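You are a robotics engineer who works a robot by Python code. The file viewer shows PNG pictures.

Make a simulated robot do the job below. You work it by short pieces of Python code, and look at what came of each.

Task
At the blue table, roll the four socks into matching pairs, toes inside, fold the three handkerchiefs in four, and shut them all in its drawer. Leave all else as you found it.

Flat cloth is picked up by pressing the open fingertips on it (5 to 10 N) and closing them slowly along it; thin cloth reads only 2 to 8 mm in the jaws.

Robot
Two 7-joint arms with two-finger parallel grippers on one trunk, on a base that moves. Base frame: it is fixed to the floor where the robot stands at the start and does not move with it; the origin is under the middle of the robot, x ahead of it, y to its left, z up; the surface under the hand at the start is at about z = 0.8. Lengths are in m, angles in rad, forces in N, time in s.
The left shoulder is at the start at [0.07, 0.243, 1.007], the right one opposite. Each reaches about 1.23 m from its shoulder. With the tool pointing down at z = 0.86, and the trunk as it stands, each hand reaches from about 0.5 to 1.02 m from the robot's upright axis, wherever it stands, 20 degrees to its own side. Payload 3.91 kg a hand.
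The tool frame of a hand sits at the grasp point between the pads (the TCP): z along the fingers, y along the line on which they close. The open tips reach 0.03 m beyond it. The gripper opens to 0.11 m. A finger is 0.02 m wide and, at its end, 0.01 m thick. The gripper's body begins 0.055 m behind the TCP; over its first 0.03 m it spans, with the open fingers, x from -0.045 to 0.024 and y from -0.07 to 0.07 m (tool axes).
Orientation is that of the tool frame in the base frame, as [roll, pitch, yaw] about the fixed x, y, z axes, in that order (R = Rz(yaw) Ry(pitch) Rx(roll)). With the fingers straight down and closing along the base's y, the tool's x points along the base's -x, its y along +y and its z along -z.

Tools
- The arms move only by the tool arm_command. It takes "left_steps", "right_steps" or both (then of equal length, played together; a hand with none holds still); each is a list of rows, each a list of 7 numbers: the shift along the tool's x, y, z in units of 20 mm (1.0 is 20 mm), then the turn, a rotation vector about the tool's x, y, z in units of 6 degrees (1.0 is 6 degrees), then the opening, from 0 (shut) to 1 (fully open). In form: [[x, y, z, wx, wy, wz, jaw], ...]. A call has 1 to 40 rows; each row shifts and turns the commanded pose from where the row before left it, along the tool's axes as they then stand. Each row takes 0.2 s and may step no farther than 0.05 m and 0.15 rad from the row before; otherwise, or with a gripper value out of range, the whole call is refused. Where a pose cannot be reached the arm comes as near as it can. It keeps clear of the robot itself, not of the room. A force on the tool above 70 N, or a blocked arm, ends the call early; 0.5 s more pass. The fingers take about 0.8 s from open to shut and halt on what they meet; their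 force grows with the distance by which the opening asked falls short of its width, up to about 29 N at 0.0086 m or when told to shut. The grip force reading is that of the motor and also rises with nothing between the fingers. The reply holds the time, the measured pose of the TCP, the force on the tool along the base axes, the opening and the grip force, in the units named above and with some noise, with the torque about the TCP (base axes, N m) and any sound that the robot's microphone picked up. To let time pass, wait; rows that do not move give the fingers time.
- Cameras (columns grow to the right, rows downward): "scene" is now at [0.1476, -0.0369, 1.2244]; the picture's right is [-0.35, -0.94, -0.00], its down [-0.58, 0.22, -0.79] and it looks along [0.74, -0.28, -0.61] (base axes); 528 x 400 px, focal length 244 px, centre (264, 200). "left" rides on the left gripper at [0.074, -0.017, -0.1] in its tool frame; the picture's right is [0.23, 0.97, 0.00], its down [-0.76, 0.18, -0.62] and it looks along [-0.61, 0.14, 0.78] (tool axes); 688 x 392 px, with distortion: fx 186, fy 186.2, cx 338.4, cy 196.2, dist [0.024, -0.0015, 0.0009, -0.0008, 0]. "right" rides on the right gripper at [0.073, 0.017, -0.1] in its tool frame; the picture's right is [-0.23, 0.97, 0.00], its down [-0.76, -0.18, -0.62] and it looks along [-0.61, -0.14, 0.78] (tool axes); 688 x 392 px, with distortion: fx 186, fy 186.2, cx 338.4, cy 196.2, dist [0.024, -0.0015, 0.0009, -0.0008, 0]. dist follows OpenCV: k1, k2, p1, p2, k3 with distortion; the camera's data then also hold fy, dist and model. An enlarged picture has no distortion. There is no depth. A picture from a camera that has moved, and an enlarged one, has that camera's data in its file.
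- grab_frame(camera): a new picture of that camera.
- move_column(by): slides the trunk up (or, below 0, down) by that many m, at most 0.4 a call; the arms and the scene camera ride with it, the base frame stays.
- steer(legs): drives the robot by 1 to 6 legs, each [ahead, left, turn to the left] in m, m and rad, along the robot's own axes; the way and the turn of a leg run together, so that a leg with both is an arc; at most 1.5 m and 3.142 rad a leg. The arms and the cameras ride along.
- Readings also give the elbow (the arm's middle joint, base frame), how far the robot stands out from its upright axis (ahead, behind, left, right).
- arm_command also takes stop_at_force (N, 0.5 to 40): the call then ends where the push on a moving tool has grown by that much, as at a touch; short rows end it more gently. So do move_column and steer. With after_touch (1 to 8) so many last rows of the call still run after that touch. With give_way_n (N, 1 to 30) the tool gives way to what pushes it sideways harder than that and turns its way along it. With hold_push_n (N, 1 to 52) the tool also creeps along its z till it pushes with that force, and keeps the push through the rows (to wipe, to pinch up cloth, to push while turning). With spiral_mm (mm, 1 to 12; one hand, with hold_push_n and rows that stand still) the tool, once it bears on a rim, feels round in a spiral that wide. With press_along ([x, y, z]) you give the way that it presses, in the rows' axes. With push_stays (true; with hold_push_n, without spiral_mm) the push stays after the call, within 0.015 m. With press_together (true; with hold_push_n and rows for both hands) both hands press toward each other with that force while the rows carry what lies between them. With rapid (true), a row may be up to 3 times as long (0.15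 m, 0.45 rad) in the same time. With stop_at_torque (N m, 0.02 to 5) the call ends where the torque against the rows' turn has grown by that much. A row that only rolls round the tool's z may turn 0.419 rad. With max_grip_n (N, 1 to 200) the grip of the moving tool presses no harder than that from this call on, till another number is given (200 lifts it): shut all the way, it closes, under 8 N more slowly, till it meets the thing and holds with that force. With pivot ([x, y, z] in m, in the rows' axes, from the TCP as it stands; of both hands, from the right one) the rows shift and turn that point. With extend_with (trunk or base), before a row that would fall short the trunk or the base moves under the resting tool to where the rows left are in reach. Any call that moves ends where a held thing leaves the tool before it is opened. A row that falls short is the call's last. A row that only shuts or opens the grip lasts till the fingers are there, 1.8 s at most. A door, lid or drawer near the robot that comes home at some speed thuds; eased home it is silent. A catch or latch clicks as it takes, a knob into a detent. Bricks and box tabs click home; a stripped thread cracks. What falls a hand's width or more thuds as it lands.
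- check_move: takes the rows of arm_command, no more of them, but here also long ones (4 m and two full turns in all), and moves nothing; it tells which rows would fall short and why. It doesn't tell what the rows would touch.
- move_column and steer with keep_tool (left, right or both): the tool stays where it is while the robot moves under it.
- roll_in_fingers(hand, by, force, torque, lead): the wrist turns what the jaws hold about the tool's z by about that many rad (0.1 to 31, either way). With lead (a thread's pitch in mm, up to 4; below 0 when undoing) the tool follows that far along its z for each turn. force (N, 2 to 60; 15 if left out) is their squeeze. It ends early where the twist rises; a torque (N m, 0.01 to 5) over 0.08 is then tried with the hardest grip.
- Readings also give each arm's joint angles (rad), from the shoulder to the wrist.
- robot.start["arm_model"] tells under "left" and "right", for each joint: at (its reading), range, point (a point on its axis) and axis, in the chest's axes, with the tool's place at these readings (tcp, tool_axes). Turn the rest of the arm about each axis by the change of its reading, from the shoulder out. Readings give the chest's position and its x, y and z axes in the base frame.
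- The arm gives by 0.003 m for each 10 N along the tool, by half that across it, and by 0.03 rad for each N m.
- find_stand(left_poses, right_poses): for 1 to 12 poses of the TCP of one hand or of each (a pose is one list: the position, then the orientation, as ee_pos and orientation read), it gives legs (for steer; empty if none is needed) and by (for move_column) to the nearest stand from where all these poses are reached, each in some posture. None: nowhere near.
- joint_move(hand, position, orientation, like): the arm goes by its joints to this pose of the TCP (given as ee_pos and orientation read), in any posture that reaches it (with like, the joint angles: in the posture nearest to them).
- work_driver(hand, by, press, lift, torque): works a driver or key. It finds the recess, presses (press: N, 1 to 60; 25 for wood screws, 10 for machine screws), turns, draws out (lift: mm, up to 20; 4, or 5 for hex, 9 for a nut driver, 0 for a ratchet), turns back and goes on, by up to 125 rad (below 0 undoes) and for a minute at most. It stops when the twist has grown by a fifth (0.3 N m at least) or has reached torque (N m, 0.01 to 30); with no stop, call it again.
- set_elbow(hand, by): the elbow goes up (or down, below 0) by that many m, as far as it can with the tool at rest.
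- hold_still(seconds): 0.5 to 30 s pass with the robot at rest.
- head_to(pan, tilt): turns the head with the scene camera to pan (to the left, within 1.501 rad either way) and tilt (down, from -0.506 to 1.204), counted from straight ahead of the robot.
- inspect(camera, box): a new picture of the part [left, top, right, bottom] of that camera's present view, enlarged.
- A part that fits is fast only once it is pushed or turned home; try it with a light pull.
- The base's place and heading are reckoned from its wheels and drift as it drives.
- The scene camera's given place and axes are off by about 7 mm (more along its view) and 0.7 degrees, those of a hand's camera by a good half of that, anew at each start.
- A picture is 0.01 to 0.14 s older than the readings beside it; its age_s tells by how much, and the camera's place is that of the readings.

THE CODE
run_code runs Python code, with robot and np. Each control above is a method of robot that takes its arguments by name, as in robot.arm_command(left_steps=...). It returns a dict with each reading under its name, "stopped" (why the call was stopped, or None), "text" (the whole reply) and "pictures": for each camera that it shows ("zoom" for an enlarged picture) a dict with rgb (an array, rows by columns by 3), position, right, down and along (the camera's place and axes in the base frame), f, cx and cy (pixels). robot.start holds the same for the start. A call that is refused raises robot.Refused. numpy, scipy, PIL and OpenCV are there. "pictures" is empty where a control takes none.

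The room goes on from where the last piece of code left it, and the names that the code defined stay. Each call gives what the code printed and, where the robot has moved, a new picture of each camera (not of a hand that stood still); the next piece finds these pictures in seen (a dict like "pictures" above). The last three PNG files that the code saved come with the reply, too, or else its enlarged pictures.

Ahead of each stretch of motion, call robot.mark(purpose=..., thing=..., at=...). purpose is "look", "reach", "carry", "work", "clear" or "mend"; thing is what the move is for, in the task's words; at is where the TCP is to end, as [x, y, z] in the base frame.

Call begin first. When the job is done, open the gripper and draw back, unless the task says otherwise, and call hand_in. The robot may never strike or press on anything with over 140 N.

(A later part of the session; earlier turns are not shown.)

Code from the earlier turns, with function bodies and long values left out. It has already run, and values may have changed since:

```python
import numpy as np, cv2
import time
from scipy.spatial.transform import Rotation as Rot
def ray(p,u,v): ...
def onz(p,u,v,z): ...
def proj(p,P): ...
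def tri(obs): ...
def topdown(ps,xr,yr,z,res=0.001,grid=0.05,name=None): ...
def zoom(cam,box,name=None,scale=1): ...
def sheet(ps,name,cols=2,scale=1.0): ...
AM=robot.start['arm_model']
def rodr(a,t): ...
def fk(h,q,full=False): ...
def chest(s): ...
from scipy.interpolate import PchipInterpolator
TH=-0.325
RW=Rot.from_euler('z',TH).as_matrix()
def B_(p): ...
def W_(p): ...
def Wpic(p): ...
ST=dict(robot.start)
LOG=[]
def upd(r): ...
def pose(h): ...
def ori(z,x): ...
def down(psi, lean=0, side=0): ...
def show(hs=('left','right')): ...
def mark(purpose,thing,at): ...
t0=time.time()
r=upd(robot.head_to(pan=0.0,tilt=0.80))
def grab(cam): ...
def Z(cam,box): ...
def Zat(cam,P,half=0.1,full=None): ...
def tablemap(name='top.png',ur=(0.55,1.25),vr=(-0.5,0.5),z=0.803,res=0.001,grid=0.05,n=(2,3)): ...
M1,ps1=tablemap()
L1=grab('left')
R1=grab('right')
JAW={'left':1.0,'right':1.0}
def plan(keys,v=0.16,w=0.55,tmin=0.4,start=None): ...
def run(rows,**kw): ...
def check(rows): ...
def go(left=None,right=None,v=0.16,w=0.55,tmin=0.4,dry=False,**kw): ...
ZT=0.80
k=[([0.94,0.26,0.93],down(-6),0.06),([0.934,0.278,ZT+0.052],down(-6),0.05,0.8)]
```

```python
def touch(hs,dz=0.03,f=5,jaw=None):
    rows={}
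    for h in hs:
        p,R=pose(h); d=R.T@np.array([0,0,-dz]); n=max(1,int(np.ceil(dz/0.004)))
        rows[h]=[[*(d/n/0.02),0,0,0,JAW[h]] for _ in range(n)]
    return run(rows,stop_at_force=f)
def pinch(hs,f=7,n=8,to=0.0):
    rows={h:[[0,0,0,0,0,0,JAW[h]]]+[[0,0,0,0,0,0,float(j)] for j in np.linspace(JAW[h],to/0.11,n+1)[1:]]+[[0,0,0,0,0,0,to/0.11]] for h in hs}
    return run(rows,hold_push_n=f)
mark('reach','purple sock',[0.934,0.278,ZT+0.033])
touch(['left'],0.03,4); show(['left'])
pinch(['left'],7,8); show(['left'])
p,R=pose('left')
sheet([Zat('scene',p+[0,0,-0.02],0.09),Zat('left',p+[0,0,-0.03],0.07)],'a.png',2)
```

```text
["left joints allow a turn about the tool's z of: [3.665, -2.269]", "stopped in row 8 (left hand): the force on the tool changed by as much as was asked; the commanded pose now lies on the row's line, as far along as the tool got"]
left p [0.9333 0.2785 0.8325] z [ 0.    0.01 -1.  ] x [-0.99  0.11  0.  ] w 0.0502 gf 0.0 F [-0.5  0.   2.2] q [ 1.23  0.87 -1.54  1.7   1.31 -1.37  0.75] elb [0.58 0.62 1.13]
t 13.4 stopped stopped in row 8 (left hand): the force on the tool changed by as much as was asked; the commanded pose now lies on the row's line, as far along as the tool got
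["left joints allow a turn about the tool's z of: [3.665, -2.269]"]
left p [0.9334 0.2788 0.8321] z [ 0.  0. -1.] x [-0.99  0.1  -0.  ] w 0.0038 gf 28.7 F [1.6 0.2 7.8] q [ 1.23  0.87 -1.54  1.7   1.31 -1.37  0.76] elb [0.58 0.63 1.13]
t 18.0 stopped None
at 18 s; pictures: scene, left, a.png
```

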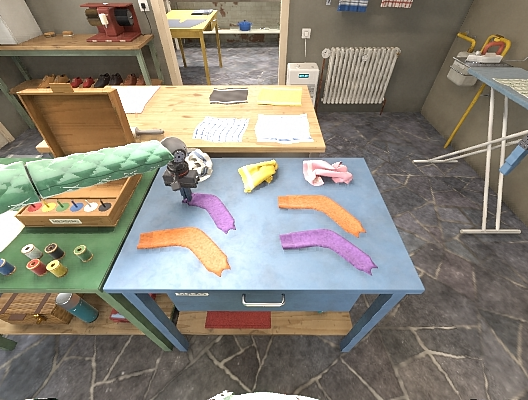

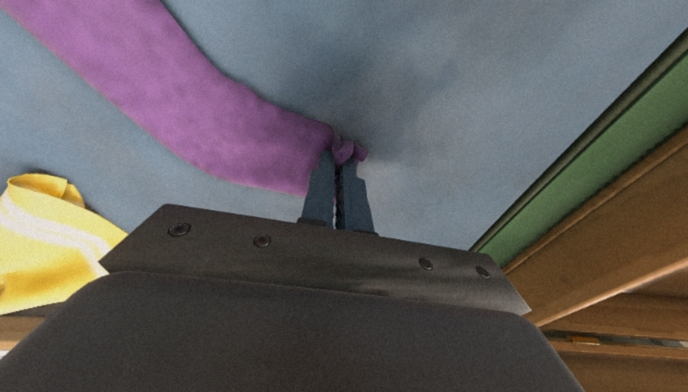

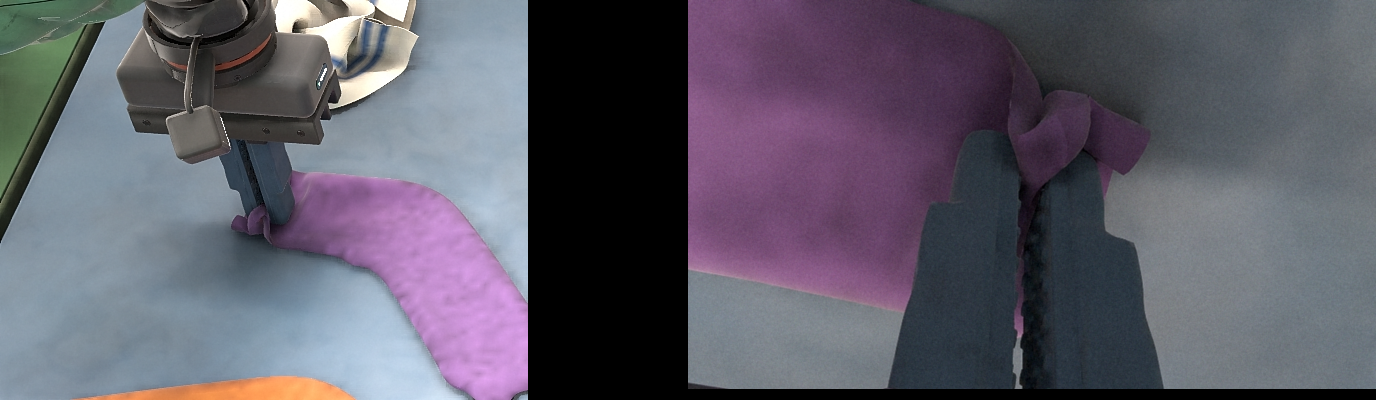

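```python
mark('carry','purple sock',[0.72,-0.27,1.14])
k=[([0.925,0.26,0.92],None,0.0),([0.87,0.14,1.10],down(0),0.0),([0.78,-0.08,1.15],down(6),0.0),([0.72,-0.27,1.14],down(10),0.0)]
go(left=k,dry=True)
go(left=k,v=0.18); show(['left'])
p,R=pose('left')
sheet([Zat('scene',p+[0,0,-0.17],0.25),Zat('left',p+[0,0,-0.15],0.2),Zat('right',p+[0,0,-0.15],0.3)],'a.png',2)
```

```text
24 rows; every row is in reach
["left joints allow a turn about the tool's z of: [4.887, -1.047]"]
left p [ 0.7182 -0.2674  1.1385] z [-0. -0. -1.] x [-0.99 -0.17  0.  ] w 0.0038 gf 28.7 F [-0.   0.1 -0.1] q [ 1.57  0.06 -1.43  1.81  1.6  -1.7   1.92] elb [0.76 0.23 1.26]
t 22.7 stopped None
at 24 s; pictures: scene, left, a.png
```

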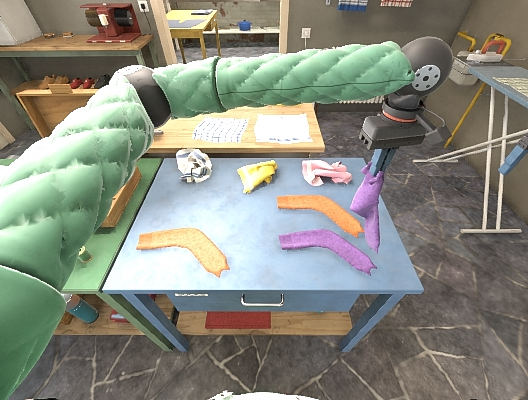

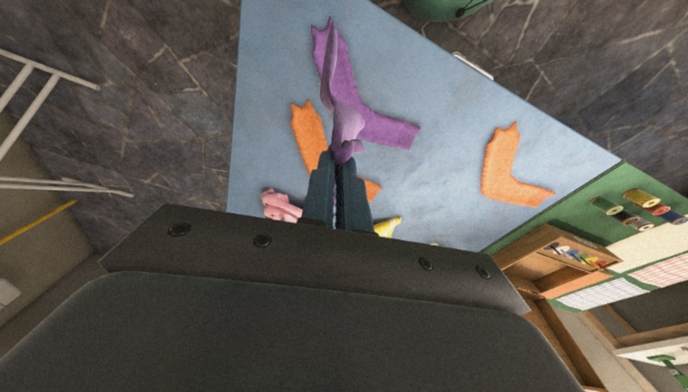

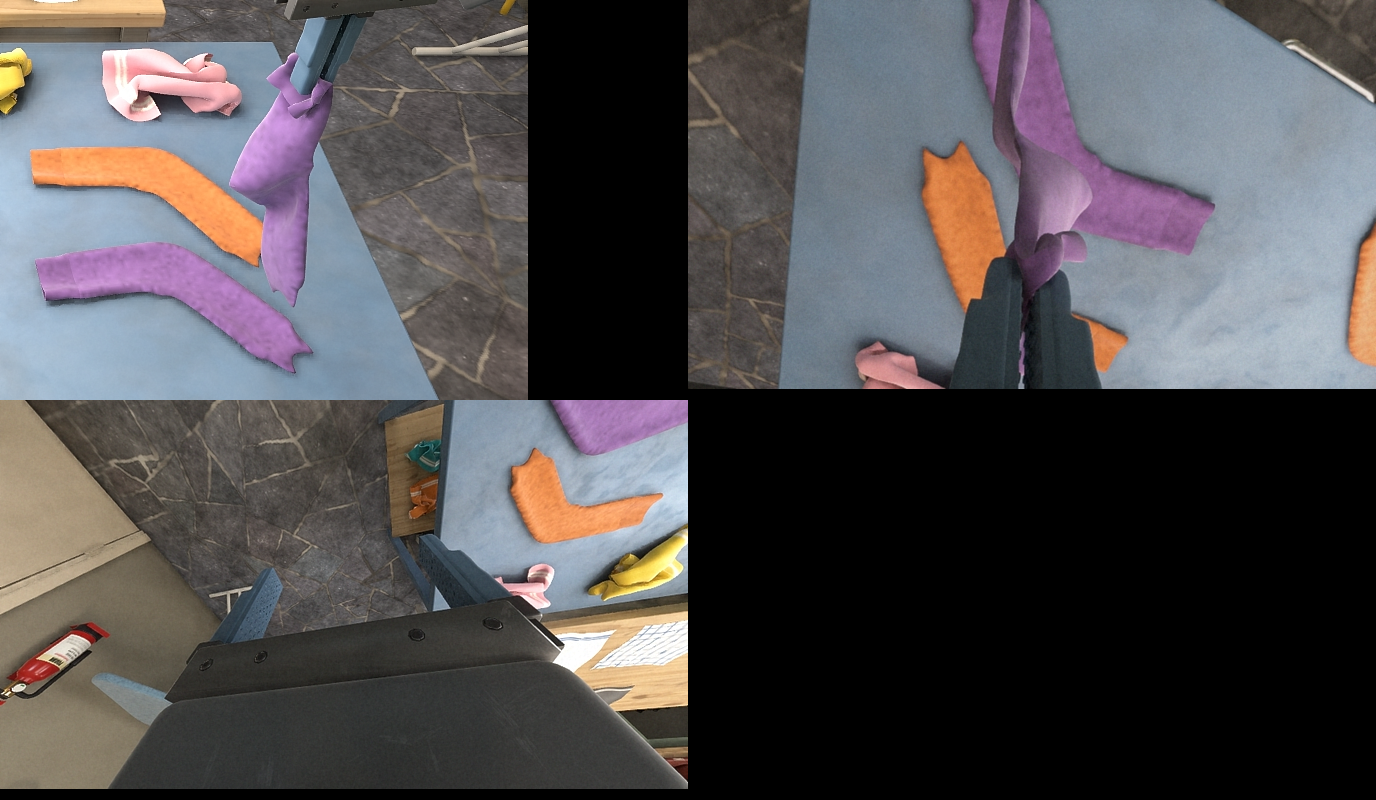

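```python
def gridded(p,step=50):
    im=p['rgb'].copy(); o=im.copy()
    for x in range(0,im.shape[1],step): cv2.line(o,(x,0),(x,im.shape[0]),(255,255,255),1)
    for y in range(0,im.shape[0],step): cv2.line(o,(0,y),(im.shape[1],y),(255,255,255),1)
    return cv2.addWeighted(im,0.85,o,0.15,0)
a=Zat('scene',[0.69,-0.28,0.9],0.12); b=Z('left',[250,0,430,103])
sheet([a,b],'a.png',2)
```

```text
at 27 s; pictures: a.png
```

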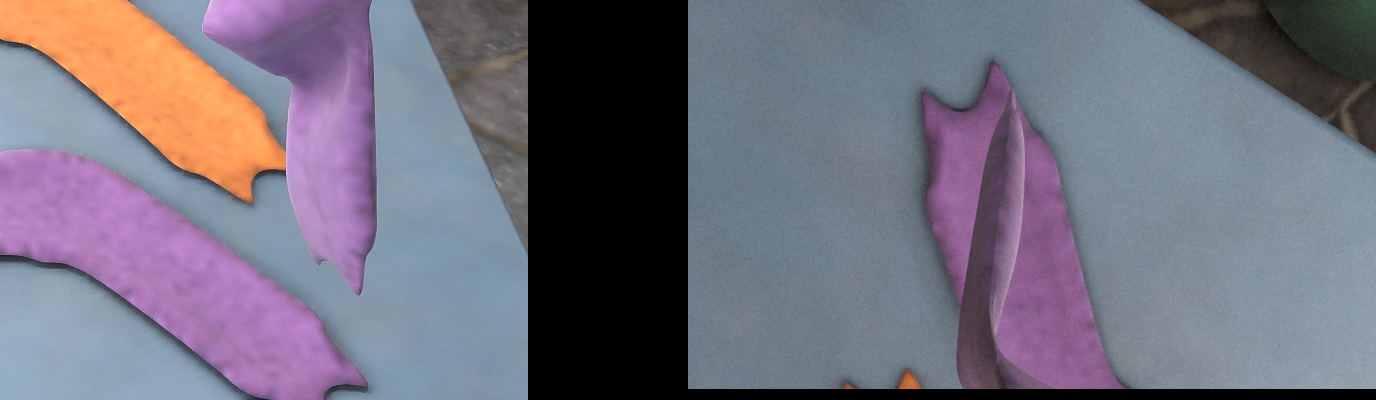

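```python
print(tri([(a,358,293),(b,1012-688,90)]))
print(onz(b,993-688,62,0.802),onz(b,924-688,93,0.802))
Lp=grab('left'); _=topdown(Lp,(0.55,1.0),(-0.45,0.05),0.803,name='tl.png')
```

```text
(array([ 0.63310775, -0.30666677,  0.90728798]), [0.004469653358237796, 0.004469653358238])
[ 0.61906896 -0.32610909  0.802     ] [ 0.64073855 -0.35120841  0.802     ]
at 27 s; pictures: tl.png
```

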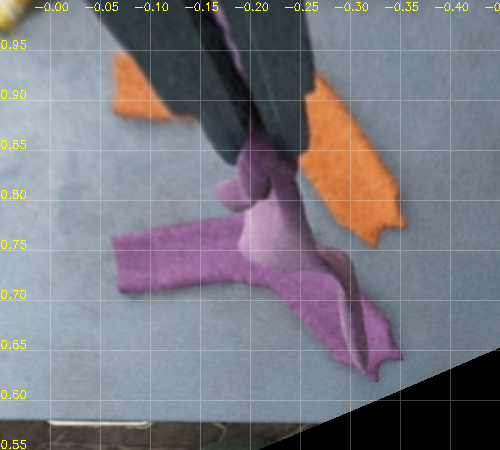

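```python
mark('carry','purple sock',[0.743,-0.124,0.842])
k=[([0.722,-0.268,1.045],down(10),0.0),([0.742,-0.205,0.955],down(8),0.0),([0.745,-0.15,0.885],down(6),0.0),([0.743,-0.124,0.842],down(6),0.0)]
go(left=k,v=0.12); show(['left'])
p,R=pose('left')
sheet([Zat('scene',[0.72,-0.2,0.82],0.18),Zat('left',p+[-0.02,-0.05,-0.03],0.16)],'a.png',2)
```

```text
["left joints allow a turn about the tool's z of: [4.712, -1.571]"]
left p [ 0.7423 -0.1244  0.8421] z [-0.  0. -1.] x [-0.99 -0.1   0.  ] w 0.0038 gf 29.2 F [-0.1 -0.3  0.3] q [ 1.3   0.33 -1.72  1.9   1.25 -1.44  1.72] elb [0.72 0.37 1.11]
t 30.1 stopped None
at 30 s; pictures: scene, left, a.png
```

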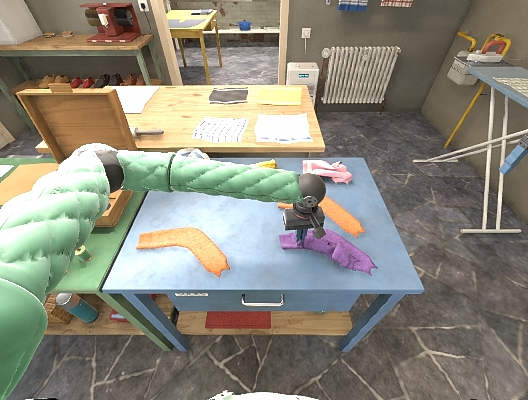

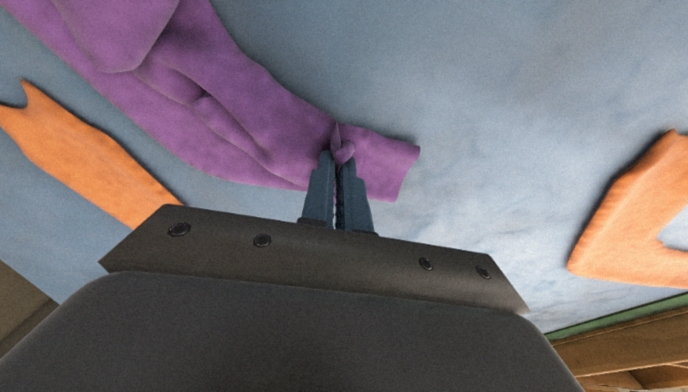

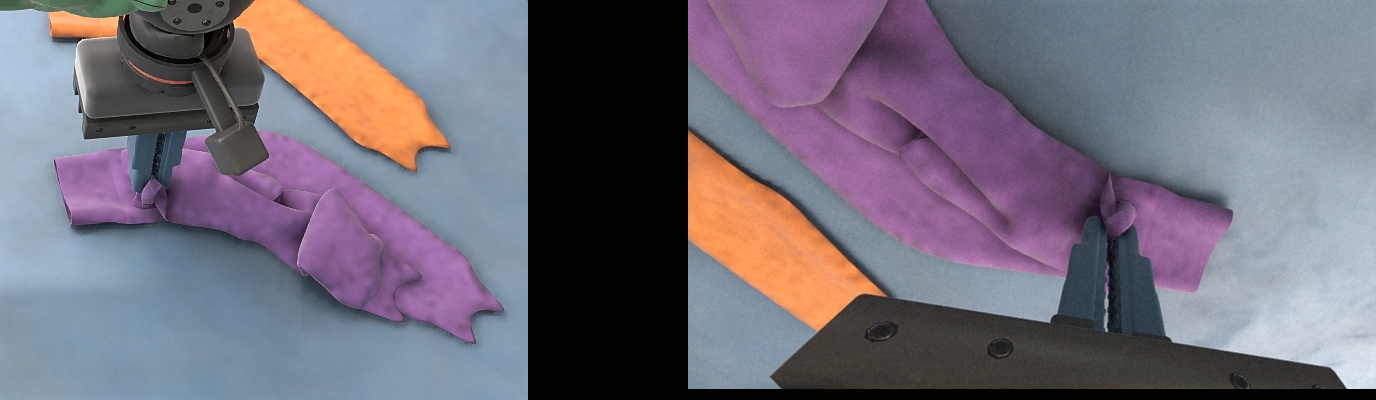

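```python
mark('reach','purple socks',[0.741,-0.109,0.836])
k=[([0.743,-0.122,0.85],None,0.025,0.6),([0.741,-0.109,0.853],None,0.062,0.8)]
go(left=k); show(['left'])
p,R=pose('left')
sheet([Zat('scene',[0.73,-0.15,0.82],0.12),Zat('left',p+[0,0,-0.04],0.1)],'a.png',2)
```

```text
["left joints allow a turn about the tool's z of: [4.712, -1.571]"]
left p [ 0.7409 -0.1086  0.8534] z [ 0.  0. -1.] x [-0.99 -0.1  -0.  ] w 0.0618 gf 0.1 F [ 0.3 -0.4  0. ] q [ 1.32  0.36 -1.72  1.94  1.25 -1.44  1.72] elb [0.72 0.39 1.12]
t 31.8 stopped None
at 32 s; pictures: scene, left, a.png
```

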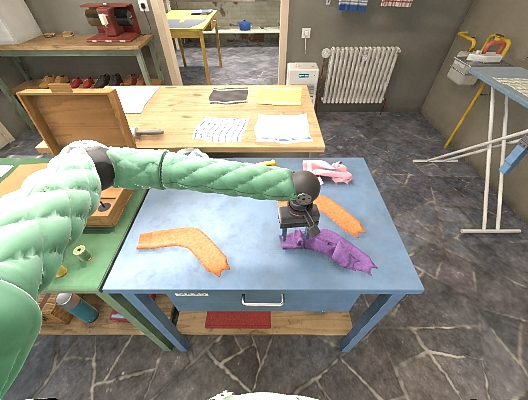

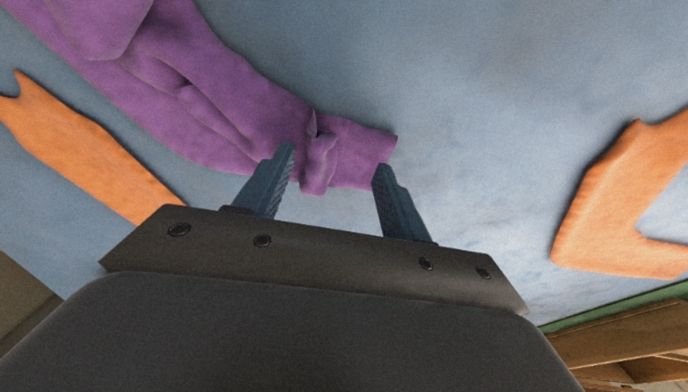

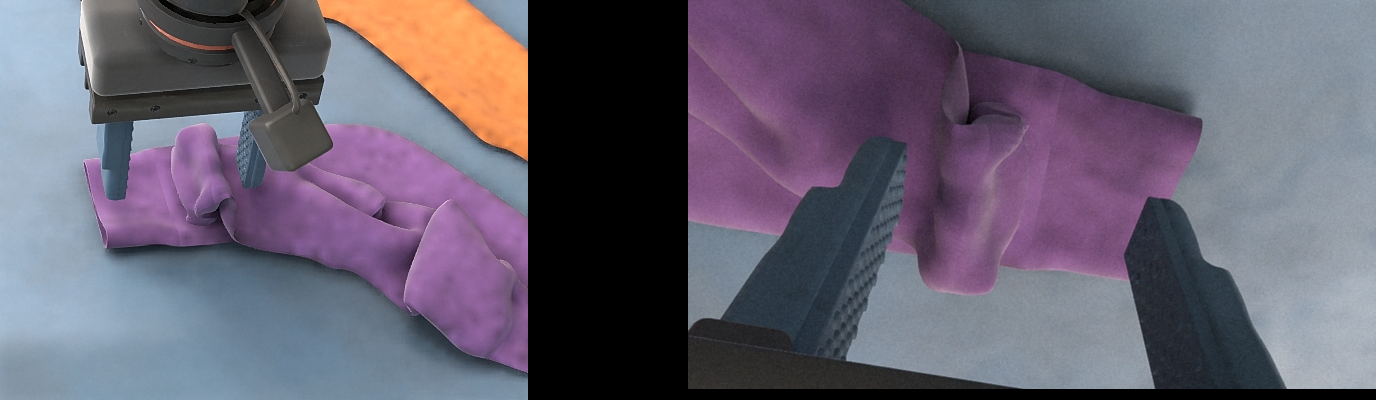

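```python
mark('reach','purple socks',[0.741,-0.109,0.834])
touch(['left'],0.028,4); show(['left'])
pinch(['left'],8,9); show(['left'])
p,R=pose('left')
sheet([Zat('scene',[0.73,-0.15,0.82],0.12),Zat('left',p+[0,0,-0.03],0.08)],'a.png',2)
```

```text
["left joints allow a turn about the tool's z of: [4.712, -1.571]", "stopped in row 7 (left hand): the force on the tool changed by as much as was asked; the commanded pose now lies on the row's line, as far along as the tool got"]
left p [ 0.7418 -0.1086  0.8343] z [ 0. -0. -1.] x [-0.99 -0.1   0.  ] w 0.0616 gf 0.2 F [-0.3  0.4  2. ] q [ 1.3   0.36 -1.73  1.92  1.23 -1.43  1.72] elb [0.72 0.39 1.11]
t 33.8 stopped stopped in row 7 (left hand): the force on the tool changed by as much as was asked; the commanded pose now lies on the row's line, as far along as the tool got
["left joints allow a turn about the tool's z of: [4.712, -1.571]"]
left p [ 0.7412 -0.1091  0.8334] z [ 0.  0. -1.] x [-0.99 -0.11 -0.  ] w 0.0066 gf 24.6 F [-0.2 -0.4  8.9] q [ 1.29  0.35 -1.72  1.92  1.23 -1.43  1.72] elb [0.72 0.39 1.11]
t 36.6 stopped None
at 37 s; pictures: scene, left, a.png
```

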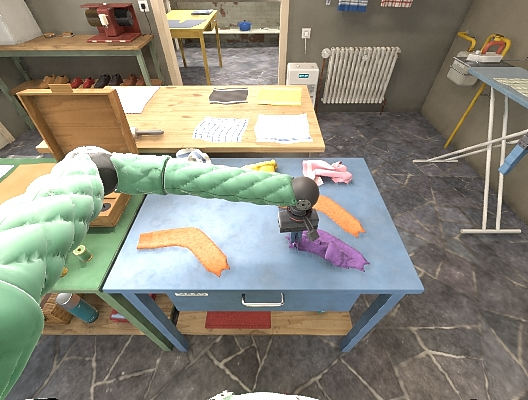

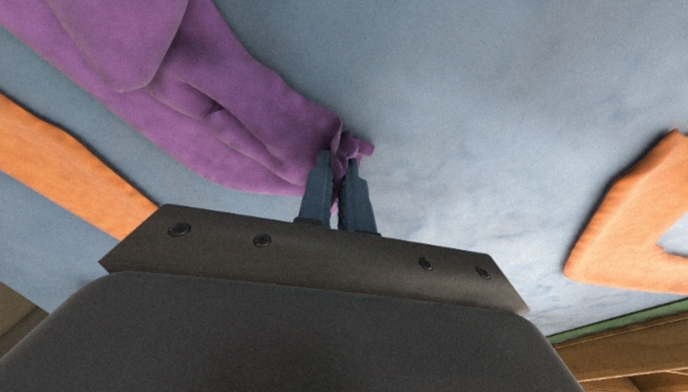

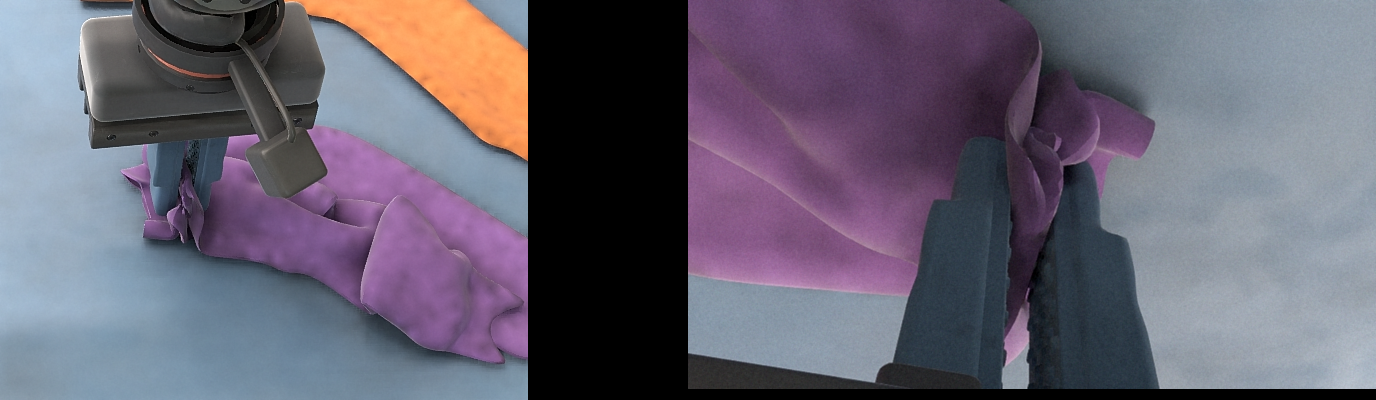

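```python
mark('carry','purple socks',[0.82,0.05,1.25])
k=[([0.742,-0.125,0.93],None,0.0),([0.76,-0.13,1.12],down(15),0.0),([0.82,0.05,1.25],down(62),0.0)]
go(left=k,dry=True)
go(left=k,v=0.16); show(['left'])
p,R=pose('left')
sheet([Zat('scene',p+[0,0,-0.15],0.2),Zat('left',p+[0,0,-0.15],0.15)],'a.png',2)
```

```text
17 rows; every row is in reach
["left joints allow a turn about the tool's z of: [5.411, -0.524]"]
left p [0.8207 0.0517 1.2465] z [-0.  0. -1.] x [-0.47 -0.88 -0.  ] w 0.0064 gf 23.9 F [ 0.3 -0.1 -0.2] q [ 1.75  0.63 -1.43  1.95  1.8  -1.74  2.44] elb [0.67 0.53 1.35]
t 41.3 stopped None
at 42 s; pictures: scene, left, a.png
```

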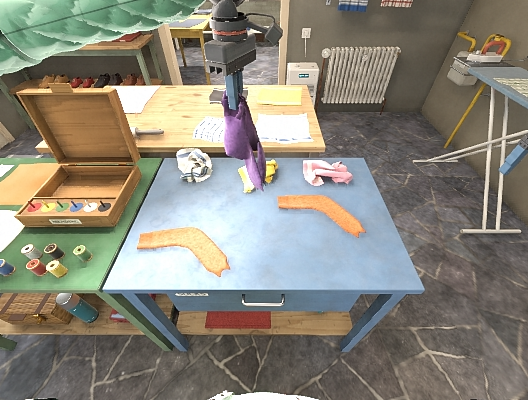

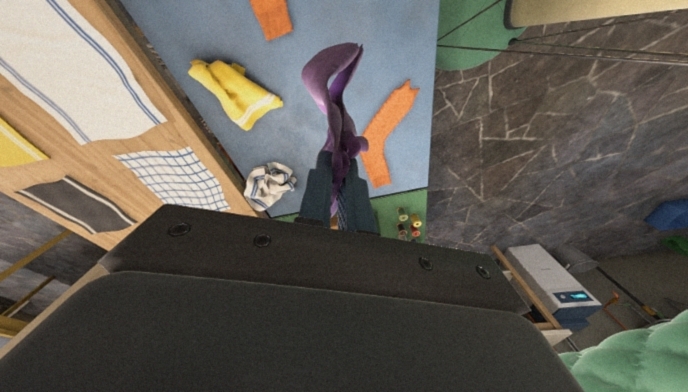

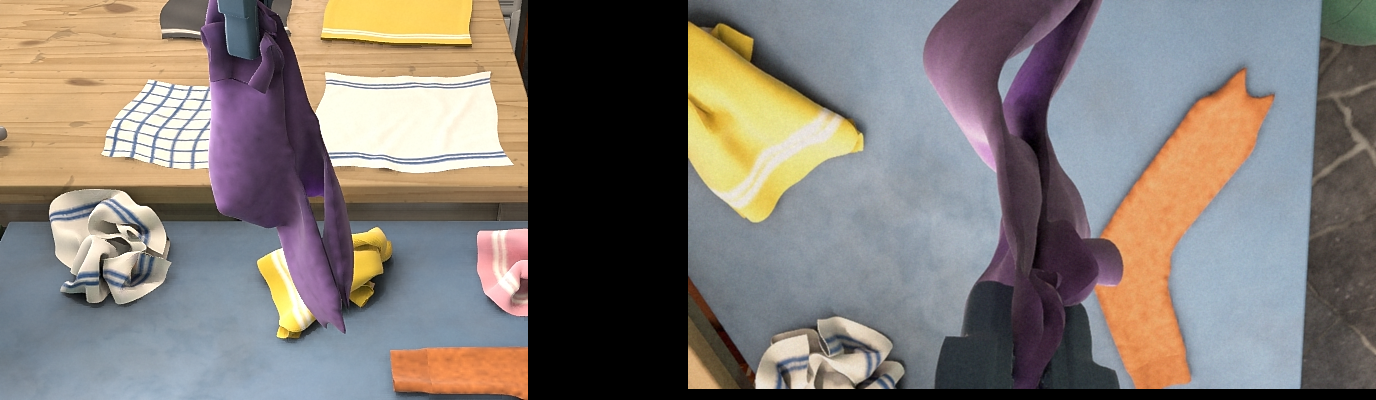

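```python
a=Z('scene',[215,125,305,193]); b=Z('left',[260,25,420,116]); c=Z('scene',[205,85,305,161])
sheet([a,b,c],'a.png',2)
```

```text
at 43 s; pictures: a.png
```

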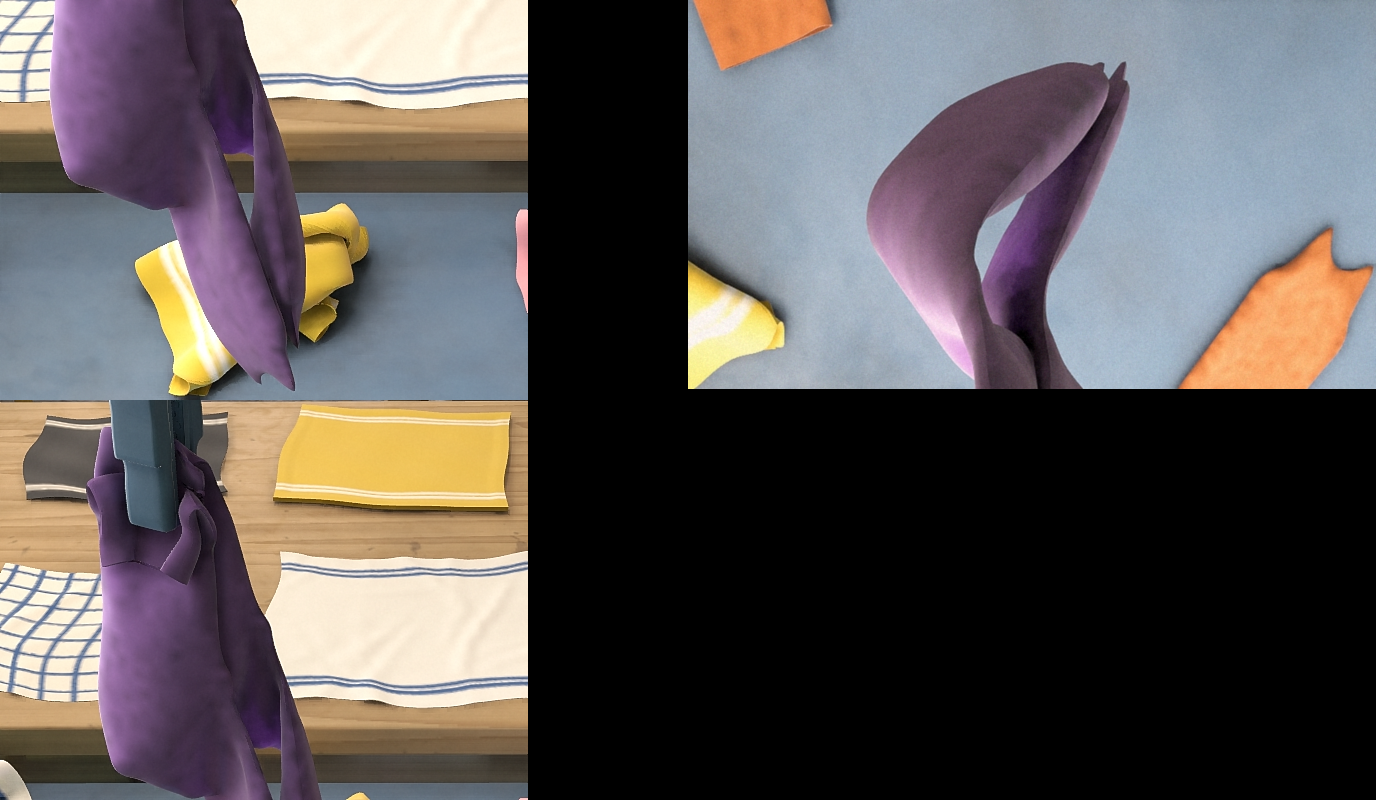

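```python
t2=tri([(a,293,388),(b,1124-688,63)]);t1=tri([(a,296,346),(b,1103-688,64)]);print(t2,t1)
for nm,(x,y) in dict(p2_in=(1060,262),p2_out=(1000,270),p1_in=(990,215),p1_out=(870,210)).items():
    print(nm,[np.round(onz(b,x-688,y,z),3) for z in(1.05,1.1)])
print('p2 outer tip',[np.round(onz(a,260,382,z),3) for z in(0.97,0.98,0.99,1.0)])
from scipy.optimize import least_squares
def fkW(h,q):
    cp,cR=chest(ST); P,O,pts,axs=fk(h,q,True)
    return W_(cR@P+cp),RW.T@cR@O,(RW.T@((cR@pts.T).T+cp).T).T
def ik(h,p,R,q0,wq=None,fix=None):
    lo,hi=np.array(AM[h]['range']).T; q0=np.clip(np.array(q0,float),lo+1e-3,hi-1e-3)
    wq=np.full(7,0.003) if wq is None else np.array(wq)
    def f(q):
        P,O,_=fkW(h,q); return np.r_[(P-p)*3,Rot.from_matrix(O@R.T).as_rotvec(),wq*(q-q0)]
    s=least_squares(f,q0,bounds=(lo,hi)); return s.x,np.linalg.norm(s.fun[:6])
print(fkW('right',ST['right_joint angles'])[0],pose('right')[0],fkW('left',ST['left_joint angles'])[0],pose('left')[0])
for P in ([0.82,0.0,1.02],[0.78,0.0,1.02],[0.9,0.0,1.02],[0.9,-0.15,1.02]):
  for el in (0,-10,10):
    def f(x):
        q=np.r_[x[:4],0,0,0]; Pp,O,_=fkW('right',q); return np.r_[Pp-P,0.3*(O[2,2]-np.sin(np.radians(el)))]
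    s=least_squares(f,[0.6,1.2,-0.5,1.9]); q=np.r_[s.x,0,0,0]; Pp,O,pts=fkW('right',q)
    print(P,el,np.round(q,2),'az',round(np.degrees(np.arctan2(O[1,2],O[0,2])),1),'x',np.round(O[:,0],2),'elb',np.round(pts[3],2),round(s.cost,6))
```

```text
(array([ 0.76786911, -0.01540205,  1.0054572 ]), [0.0030832216575895316, 0.003083221657589526]) (array([ 0.77611179, -0.01692128,  1.02399088]), [0.003174577762156321, 0.0031745777621563272])
p2_in [array([0.801, 0.025, 1.05 ]), array([0.802, 0.017, 1.1  ])]
p2_out [array([0.821, 0.022, 1.05 ]), array([0.818, 0.014, 1.1  ])]
p1_in [array([0.82 , 0.006, 1.05 ]), array([0.817, 0.002, 1.1  ])]
p1_out [array([ 0.855, -0.004,  1.05 ]), array([ 0.847, -0.007,  1.1  ])]
p2 outer tip [array([0.809, 0.004, 0.97 ]), array([0.799, 0.004, 0.98 ]), array([0.788, 0.003, 0.99 ]), array([0.778, 0.003, 1.   ])]
[ 0.74267603 -0.65049979  1.11898122] [ 0.75003884 -0.65383373  1.1116    ] [0.81247904 0.05545876 1.25297916] [0.82066891 0.05165067 1.2465    ]
[0.82, 0.0, 1.02] 0 [ 0.94  0.84 -1.32  2.09  0.    0.    0.  ] az 68.3 x [ 0.83 -0.33 -0.46] elb [ 0.53 -0.63  1.04] 0.0
[0.82, 0.0, 1.02] -10 [ 1.29  0.86 -1.67  2.09  0.    0.    0.  ] az 72.4 x [ 0.89 -0.34 -0.31] elb [ 0.58 -0.63  1.15] 0.0
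[0.82, 0.0, 1.02] 10 [ 0.6   0.74 -0.99  2.09  0.    0.    0.  ] az 61.9 x [ 0.75 -0.28 -0.6 ] elb [ 0.47 -0.59  0.92] 0.0
[0.78, 0.0, 1.02] 0 [ 0.92  0.87 -1.33  2.16  0.    0.    0.  ] az 70.6 x [ 0.83 -0.29 -0.47] elb [ 0.52 -0.64  1.04] 0.0
[0.78, 0.0, 1.02] -10 [ 1.29  0.89 -1.69  2.16  0.    0.    0.  ] az 75.0 x [ 0.9  -0.3  -0.33] elb [ 0.57 -0.64  1.15] 0.0
[0.78, 0.0, 1.02] 10 [ 0.57  0.77 -0.99  2.16  0.    0.    0.  ] az 64.0 x [ 0.75 -0.24 -0.61] elb [ 0.45 -0.6   0.92] 0.0
[0.9, 0.0, 1.02] 0 [ 0.97  0.77 -1.3   1.95  0.    0.    0.  ] az 63.5 x [ 0.81 -0.4  -0.43] elb [ 0.56 -0.6   1.04] 0.0
[0.9, 0.0, 1.02] -10 [ 1.3   0.8  -1.64  1.95  0.    0.    0.  ] az 67.3 x [ 0.87 -0.42 -0.27] elb [ 0.61 -0.61  1.15] 0.0
[0.9, 0.0, 1.02] 10 [ 0.66  0.67 -0.98  1.95  0.    0.    0.  ] az 57.4 x [ 0.73 -0.34 -0.6 ] elb [ 0.51 -0.56  0.92] 0.0
[0.9, -0.15, 1.02] 0 [ 0.77  0.98 -1.07  2.02  0.    0.    0.  ] az 52.9 x [ 0.72 -0.54 -0.44] elb [ 0.46 -0.68  1.04] 0.0
[0.9, -0.15, 1.02] -10 [ 1.2   1.04 -1.54  2.02  0.    0.    0.  ] az 56.9 x [ 0.77 -0.57 -0.29] elb [ 0.5  -0.7   1.15] 0.0
[0.9, -0.15, 1.02] 10 [ 0.45  0.82 -0.72  2.02  0.    0.    0.  ] az 46.7 x [ 0.65 -0.47 -0.6 ] elb [ 0.41 -0.63  0.92] 0.0
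at 43 s; pictures: none, as the robot has not moved
```

```python
def fkW(h,q):
    cp,cR=chest(ST); P,O,pts,axs=fk(h,q,True)
    Cc=Rot.from_rotvec([0,0.0088,0]).as_matrix()
    off=np.array([0.0085,-0.0035,0.0])
    f=lambda X:(RW.T@(cR@(Cc@np.atleast_2d(X).T+off[:,None])+cp[:,None])).T
    return f(P)[0],RW.T@cR@Cc@O,f(pts)
for h in('left','right'):
    P,O,_=fkW(h,ST[h+'_joint angles']); print(P-pose(h)[0],Rot.from_matrix(O@pose(h)[1].T).as_rotvec())
def aim(az,el,roll=0):
    a,e=np.radians([az,el]); d=np.array([np.cos(a)*np.cos(e),np.sin(a)*np.cos(e),np.sin(e)])
    return ori(d,[0,0,1])@Rot.from_euler('z',np.radians(roll)).as_matrix()   # roll 0: camera up
C0=np.array([0.80,0.001,1.04])
for az,el in((35,-27),(45,-25)):
  Rg=aim(az,el,180)
  for back in(0.11,0.012):
    for q0 in([0.95,0.9,-1.3,2.1,-2.6,0.6,-2.0],[1.3,0.9,-1.65,2.1,-2.6,0.6,-2.0],[1.3,0.9,-1.65,2.1,-2.6,-0.6,-2.0]):
        q,e=ik('right',C0-back*Rg[:,2],Rg,q0); print(az,back,np.round(q,2),round(e,4),np.round(fkW('right',q)[2][3],2))
```

```text
[0.0002202  0.00028278 0.00064733] [-0.00537095  0.00218659  0.00040421]
[-0.00010948 -0.00018723  0.00213673] [-0.00352452  0.00241335  0.00103313]
35 0.11 [ 1.24  0.89 -1.45  2.51 -2.79  1.1  -1.95] 0.0505 [ 0.58 -0.65  1.14]
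35 0.11 [ 1.54  0.88 -1.76  2.51 -2.85  1.03 -1.73] 0.0505 [ 0.6  -0.65  1.24]
35 0.11 [ 1.6   0.87 -1.83  2.51 -2.86  1.02 -1.69] 0.0505 [ 0.6  -0.64  1.26]
35 0.012 [ 1.07  0.75 -1.34  2.36 -2.84  1.09 -2.06] 0.0 [ 0.6  -0.59  1.06]
35 0.012 [ 1.21  0.77 -1.49  2.36 -2.86  1.06 -1.94] 0.0 [ 0.61 -0.6   1.11]
35 0.012 [ 1.21  0.77 -1.49  2.36 -2.86  1.06 -1.94] 0.0001 [ 0.61 -0.6   1.11]
45 0.11 [ 1.1   0.98 -1.31  2.51 -2.69  0.87 -2.18] 0.0 [ 0.52 -0.68  1.11]
45 0.11 [ 1.35  1.   -1.58  2.51 -2.78  0.81 -2.  ] 0.0 [ 0.54 -0.69  1.18]
45 0.11 [ 1.43  1.   -1.66  2.51 -2.81  0.8  -1.94] 0.0 [ 0.55 -0.69  1.21]
45 0.012 [ 1.09  0.81 -1.36  2.33 -2.76  0.86 -2.18] 0.0 [ 0.58 -0.62  1.08]
45 0.012 [ 1.3   0.82 -1.59  2.33 -2.84  0.81 -1.99] 0.0 [ 0.6  -0.62  1.15]
45 0.012 [ 1.36  0.82 -1.65  2.33 -2.86  0.8  -1.93] 0.0 [ 0.61 -0.62  1.17]
at 43 s; pictures: none, as the robot has not moved
```

```python
mark('carry','purple socks',[0.93,0.06,1.25])
go(left=[([0.93,0.06,1.25],down(80),0.0)],v=0.1); show(['left'])
C0=np.array([0.926,0.005,1.04]); Rg=aim(48,-25,180)
for back in(0.10,0.012):
    q,e=ik('right',C0-back*Rg[:,2],Rg,[1.3,0.9,-1.6,2.1,-2.7,0.6,-2.0]); print(np.round(q,2),e)
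qpre,e=ik('right',C0-0.10*Rg[:,2],Rg,[1.3,0.9,-1.6,2.1,-2.7,0.6,-2.0])
q0=np.array(ST['right_joint angles'])
for s in np.linspace(0,1,9):
    P,O,pts=fkW('right',q0+(qpre-q0)*s); print(round(s,2),np.round(P,2),np.round(O[:,2],2),np.round(pts[3],2))
```

```text
["left joints allow a turn about the tool's z of: [5.411, -0.524]"]
left p [0.9306 0.0601 1.2502] z [-0. -0. -1.] x [-0.17 -0.98  0.  ] w 0.0064 gf 24.2 F [-0.1 -0.1 -0.2] q [ 1.75  0.57 -1.46  1.7   1.75 -1.74  2.55] elb [0.69 0.5  1.35]
t 44.4 stopped None
[ 1.46  0.92 -1.65  2.21 -2.59  0.56 -2.15] 6.19082187416438e-06
[ 1.42  0.76 -1.65  2.05 -2.65  0.55 -2.12] 4.286152503462213e-06
0.0 [ 0.75 -0.65  1.11] [-0. -0. -1.] [ 0.28 -0.79  1.22]
0.12 [ 0.84 -0.67  1.1 ] [ 0.41 -0.29 -0.86] [ 0.3  -0.78  1.19]
0.25 [ 0.93 -0.63  1.13] [ 0.77 -0.4  -0.5 ] [ 0.33 -0.77  1.16]
0.38 [ 0.98 -0.54  1.2 ] [ 0.97 -0.22 -0.05] [ 0.37 -0.76  1.15]
0.5 [ 0.98 -0.39  1.24] [0.95 0.18 0.27] [ 0.41 -0.75  1.14]
0.62 [ 0.94 -0.25  1.24] [0.73 0.61 0.31] [ 0.46 -0.73  1.14]
0.75 [ 0.88 -0.13  1.18] [0.51 0.86 0.06] [ 0.5  -0.71  1.15]
0.88 [ 0.86 -0.08  1.12] [ 0.45  0.85 -0.27] [ 0.54 -0.68  1.18]
1.0 [ 0.87 -0.06  1.08] [ 0.61  0.67 -0.42] [ 0.58 -0.66  1.21]
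at 44 s; pictures: scene, left
```

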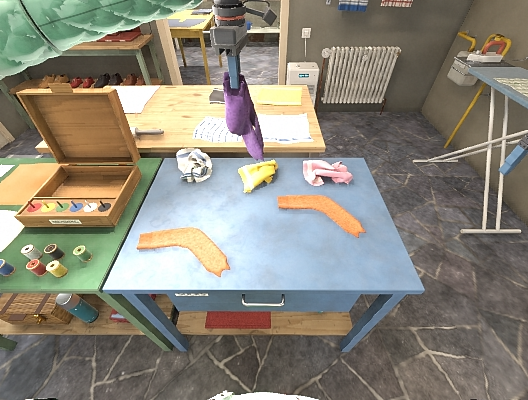

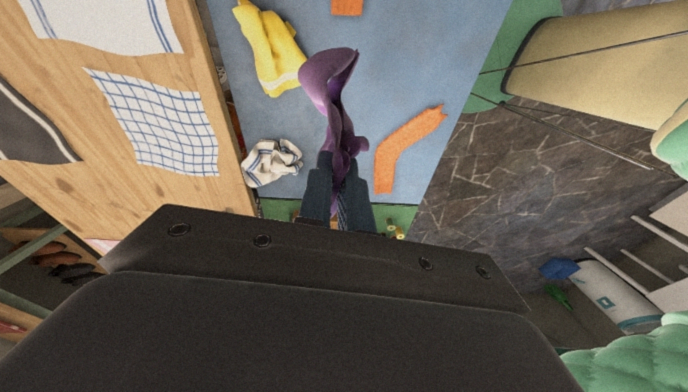

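```python
def eul(R): return [float(x) for x in Rot.from_matrix(RW@R).as_euler('xyz')]
def jmove(h,p,R,like=None):
    kw={} if like is None else {'like':[float(x) for x in like]}
    r=upd(robot.joint_move(hand=h,position=[float(x) for x in B_(p)],orientation=eul(R),**kw)); LOG.append(r['text'])
    print([l for l in r['text'].split('\n') if not l.startswith(('t:','left_','right_','trunk','robot x','stands','chest','head'))])
    return r
pp=C0-0.115*Rg[:,2]
qpre,e=ik('right',pp,Rg,[1.3,0.9,-1.6,2.1,-2.7,0.6,-2.0]); print(qpre,e)
mark('reach','toes of the purple socks',C0)
jmove('right',pp,Rg,qpre); show()
a=Zat('scene',C0+[0,0,0.04],0.16); b=Zat('left',C0,0.12); c=Zat('right',C0+[0,0,0.03],0.2)
sheet([a,b,c],'a.png',2)
```

```text
[ 1.47230538  0.94312495 -1.64688477  2.23514222 -2.57659289  0.56010204
 -2.16349951] 6.805582289281612e-06
[]
left p [0.93   0.06   1.2504] z [-0. -0. -1.] x [-0.18 -0.98  0.  ] w 0.0064 gf 24.0 F [ 0.2 -0.3 -0.3] q [ 1.76  0.57 -1.46  1.7   1.75 -1.74  2.55] elb [0.69 0.5  1.35]
right p [ 0.8565 -0.0726  1.0886] z [ 0.61  0.67 -0.42] x [-0.29 -0.31 -0.91] w 0.1101 gf 0.1 F [-0.1 -0.3 -0.1] q [ 1.44  0.95 -1.61  2.24 -2.54  0.57 -2.21] elb [ 0.56 -0.67  1.21]
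t 52.6 stopped None
at 53 s; pictures: scene, right, a.png
```

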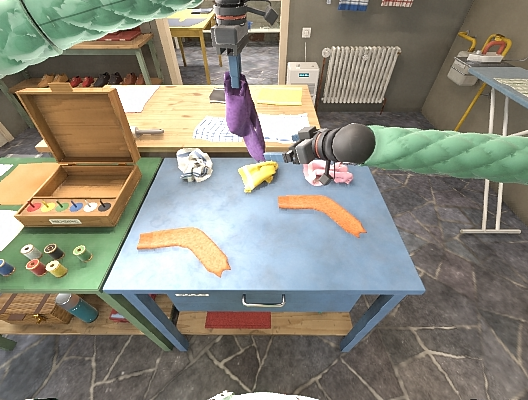

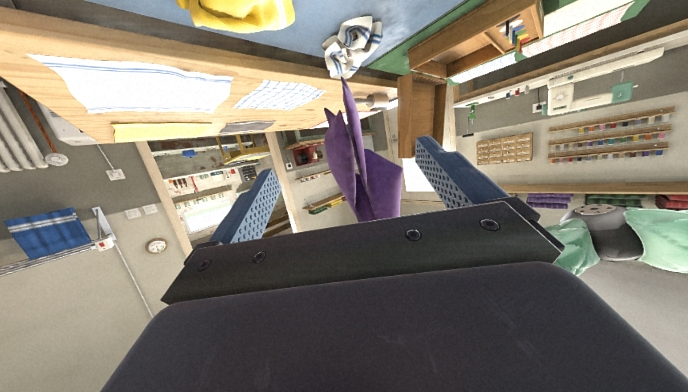

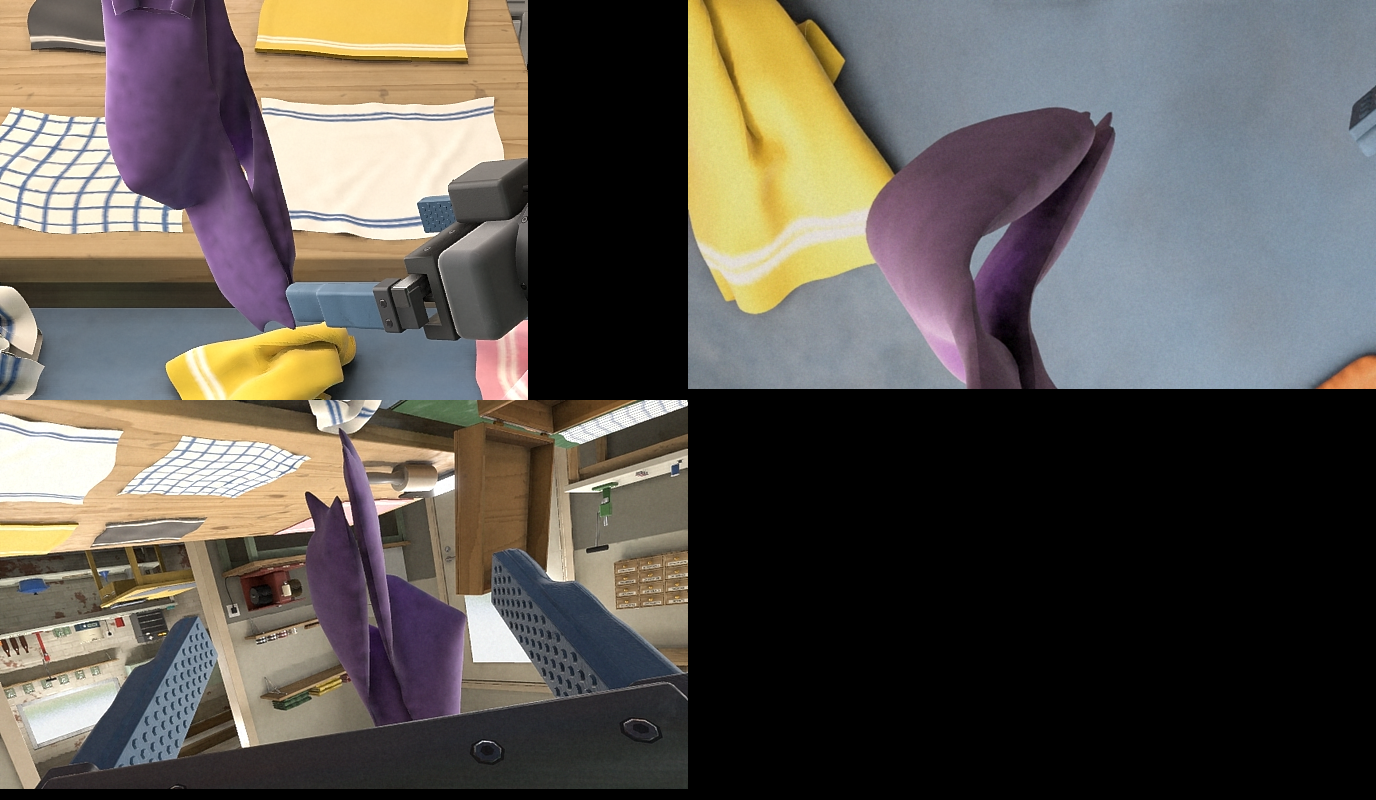

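```python
pr,Rr=pose('right')
def rel(X,h='right'):
    p,R=pose(h); return np.round(R.T@(X-p),4)
for nm,o in dict(p2in=[(a,294,328),(b,1110-688,113)],p2out=[(a,263,331),(c,341,29)],p1in=[(b,1088-688,113),(c,337,97)],p1in2=[(a,294,285),(b,1088-688,113),(c,337,97)],heel2=[(a,128,192),(c,465,215)]).items():
    X,e=tri(o); print(nm,np.round(X,4),np.round(e,4),rel(X))
print(rel(C0))
```

```text
p2in [ 0.8979 -0.0151  1.0044] [0.0029 0.0029] [0.0464 0.0075 0.0995]
p2out [0.9089 0.0083 0.9913] [0.0018 0.0018] [0.0478 0.015  0.1275]
p1in [ 0.9042 -0.014   1.0242] [0.0048 0.0048] [0.0264 0.0036 0.0957]
p1in2 [ 0.9058 -0.0131  1.0272] [0.004  0.0047 0.0062] [0.0229 0.003  0.0959]
heel2 [0.8985 0.0846 1.1022] [0.0004 0.0004] [-0.0736  0.0741  0.1255]
[-1.000e-04  2.000e-04  1.149e-01]
at 53 s; pictures: none, as the robot has not moved
```

```python
pg=pr+Rr@np.array([0.0,0.003,0.094])
mark('reach','toes of the purple socks',pg)
k=[(pg,Rr,0.075,1.2),(pg,Rr,0.0,1.2),(pg,Rr,0.0,0.4)]
go(right=k,dry=True)
go(right=k); show()
a=Zat('scene',pg+[0,0.02,0.08],0.17); b=Zat('left',pg,0.12); c=Zat('right',pg+Rr[:,2]*0.03,0.12)
sheet([a,b,c],'a.png',2)
```

```text
14 rows; every row is in reach
["right joints allow a turn about the tool's z of: [5.411, -1.222]"]
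left p [0.93   0.0604 1.2503] z [-0. -0. -1.] x [-0.18 -0.98  0.  ] w 0.0064 gf 24.3 F [-0.2 -0.1 -0.1] q [ 1.76  0.57 -1.46  1.7   1.75 -1.75  2.56] elb [0.69 0.5  1.35]
right p [ 0.9108 -0.007   1.0488] z [ 0.6   0.67 -0.42] x [-0.28 -0.32 -0.91] w 0.0038 gf 29.3 F [-0.1 -0.  -0.2] q [ 1.38  0.78 -1.6   2.08 -2.62  0.57 -2.18] elb [ 0.62 -0.6   1.18]
t 56.3 stopped None
at 56 s; pictures: scene, right, a.png
```

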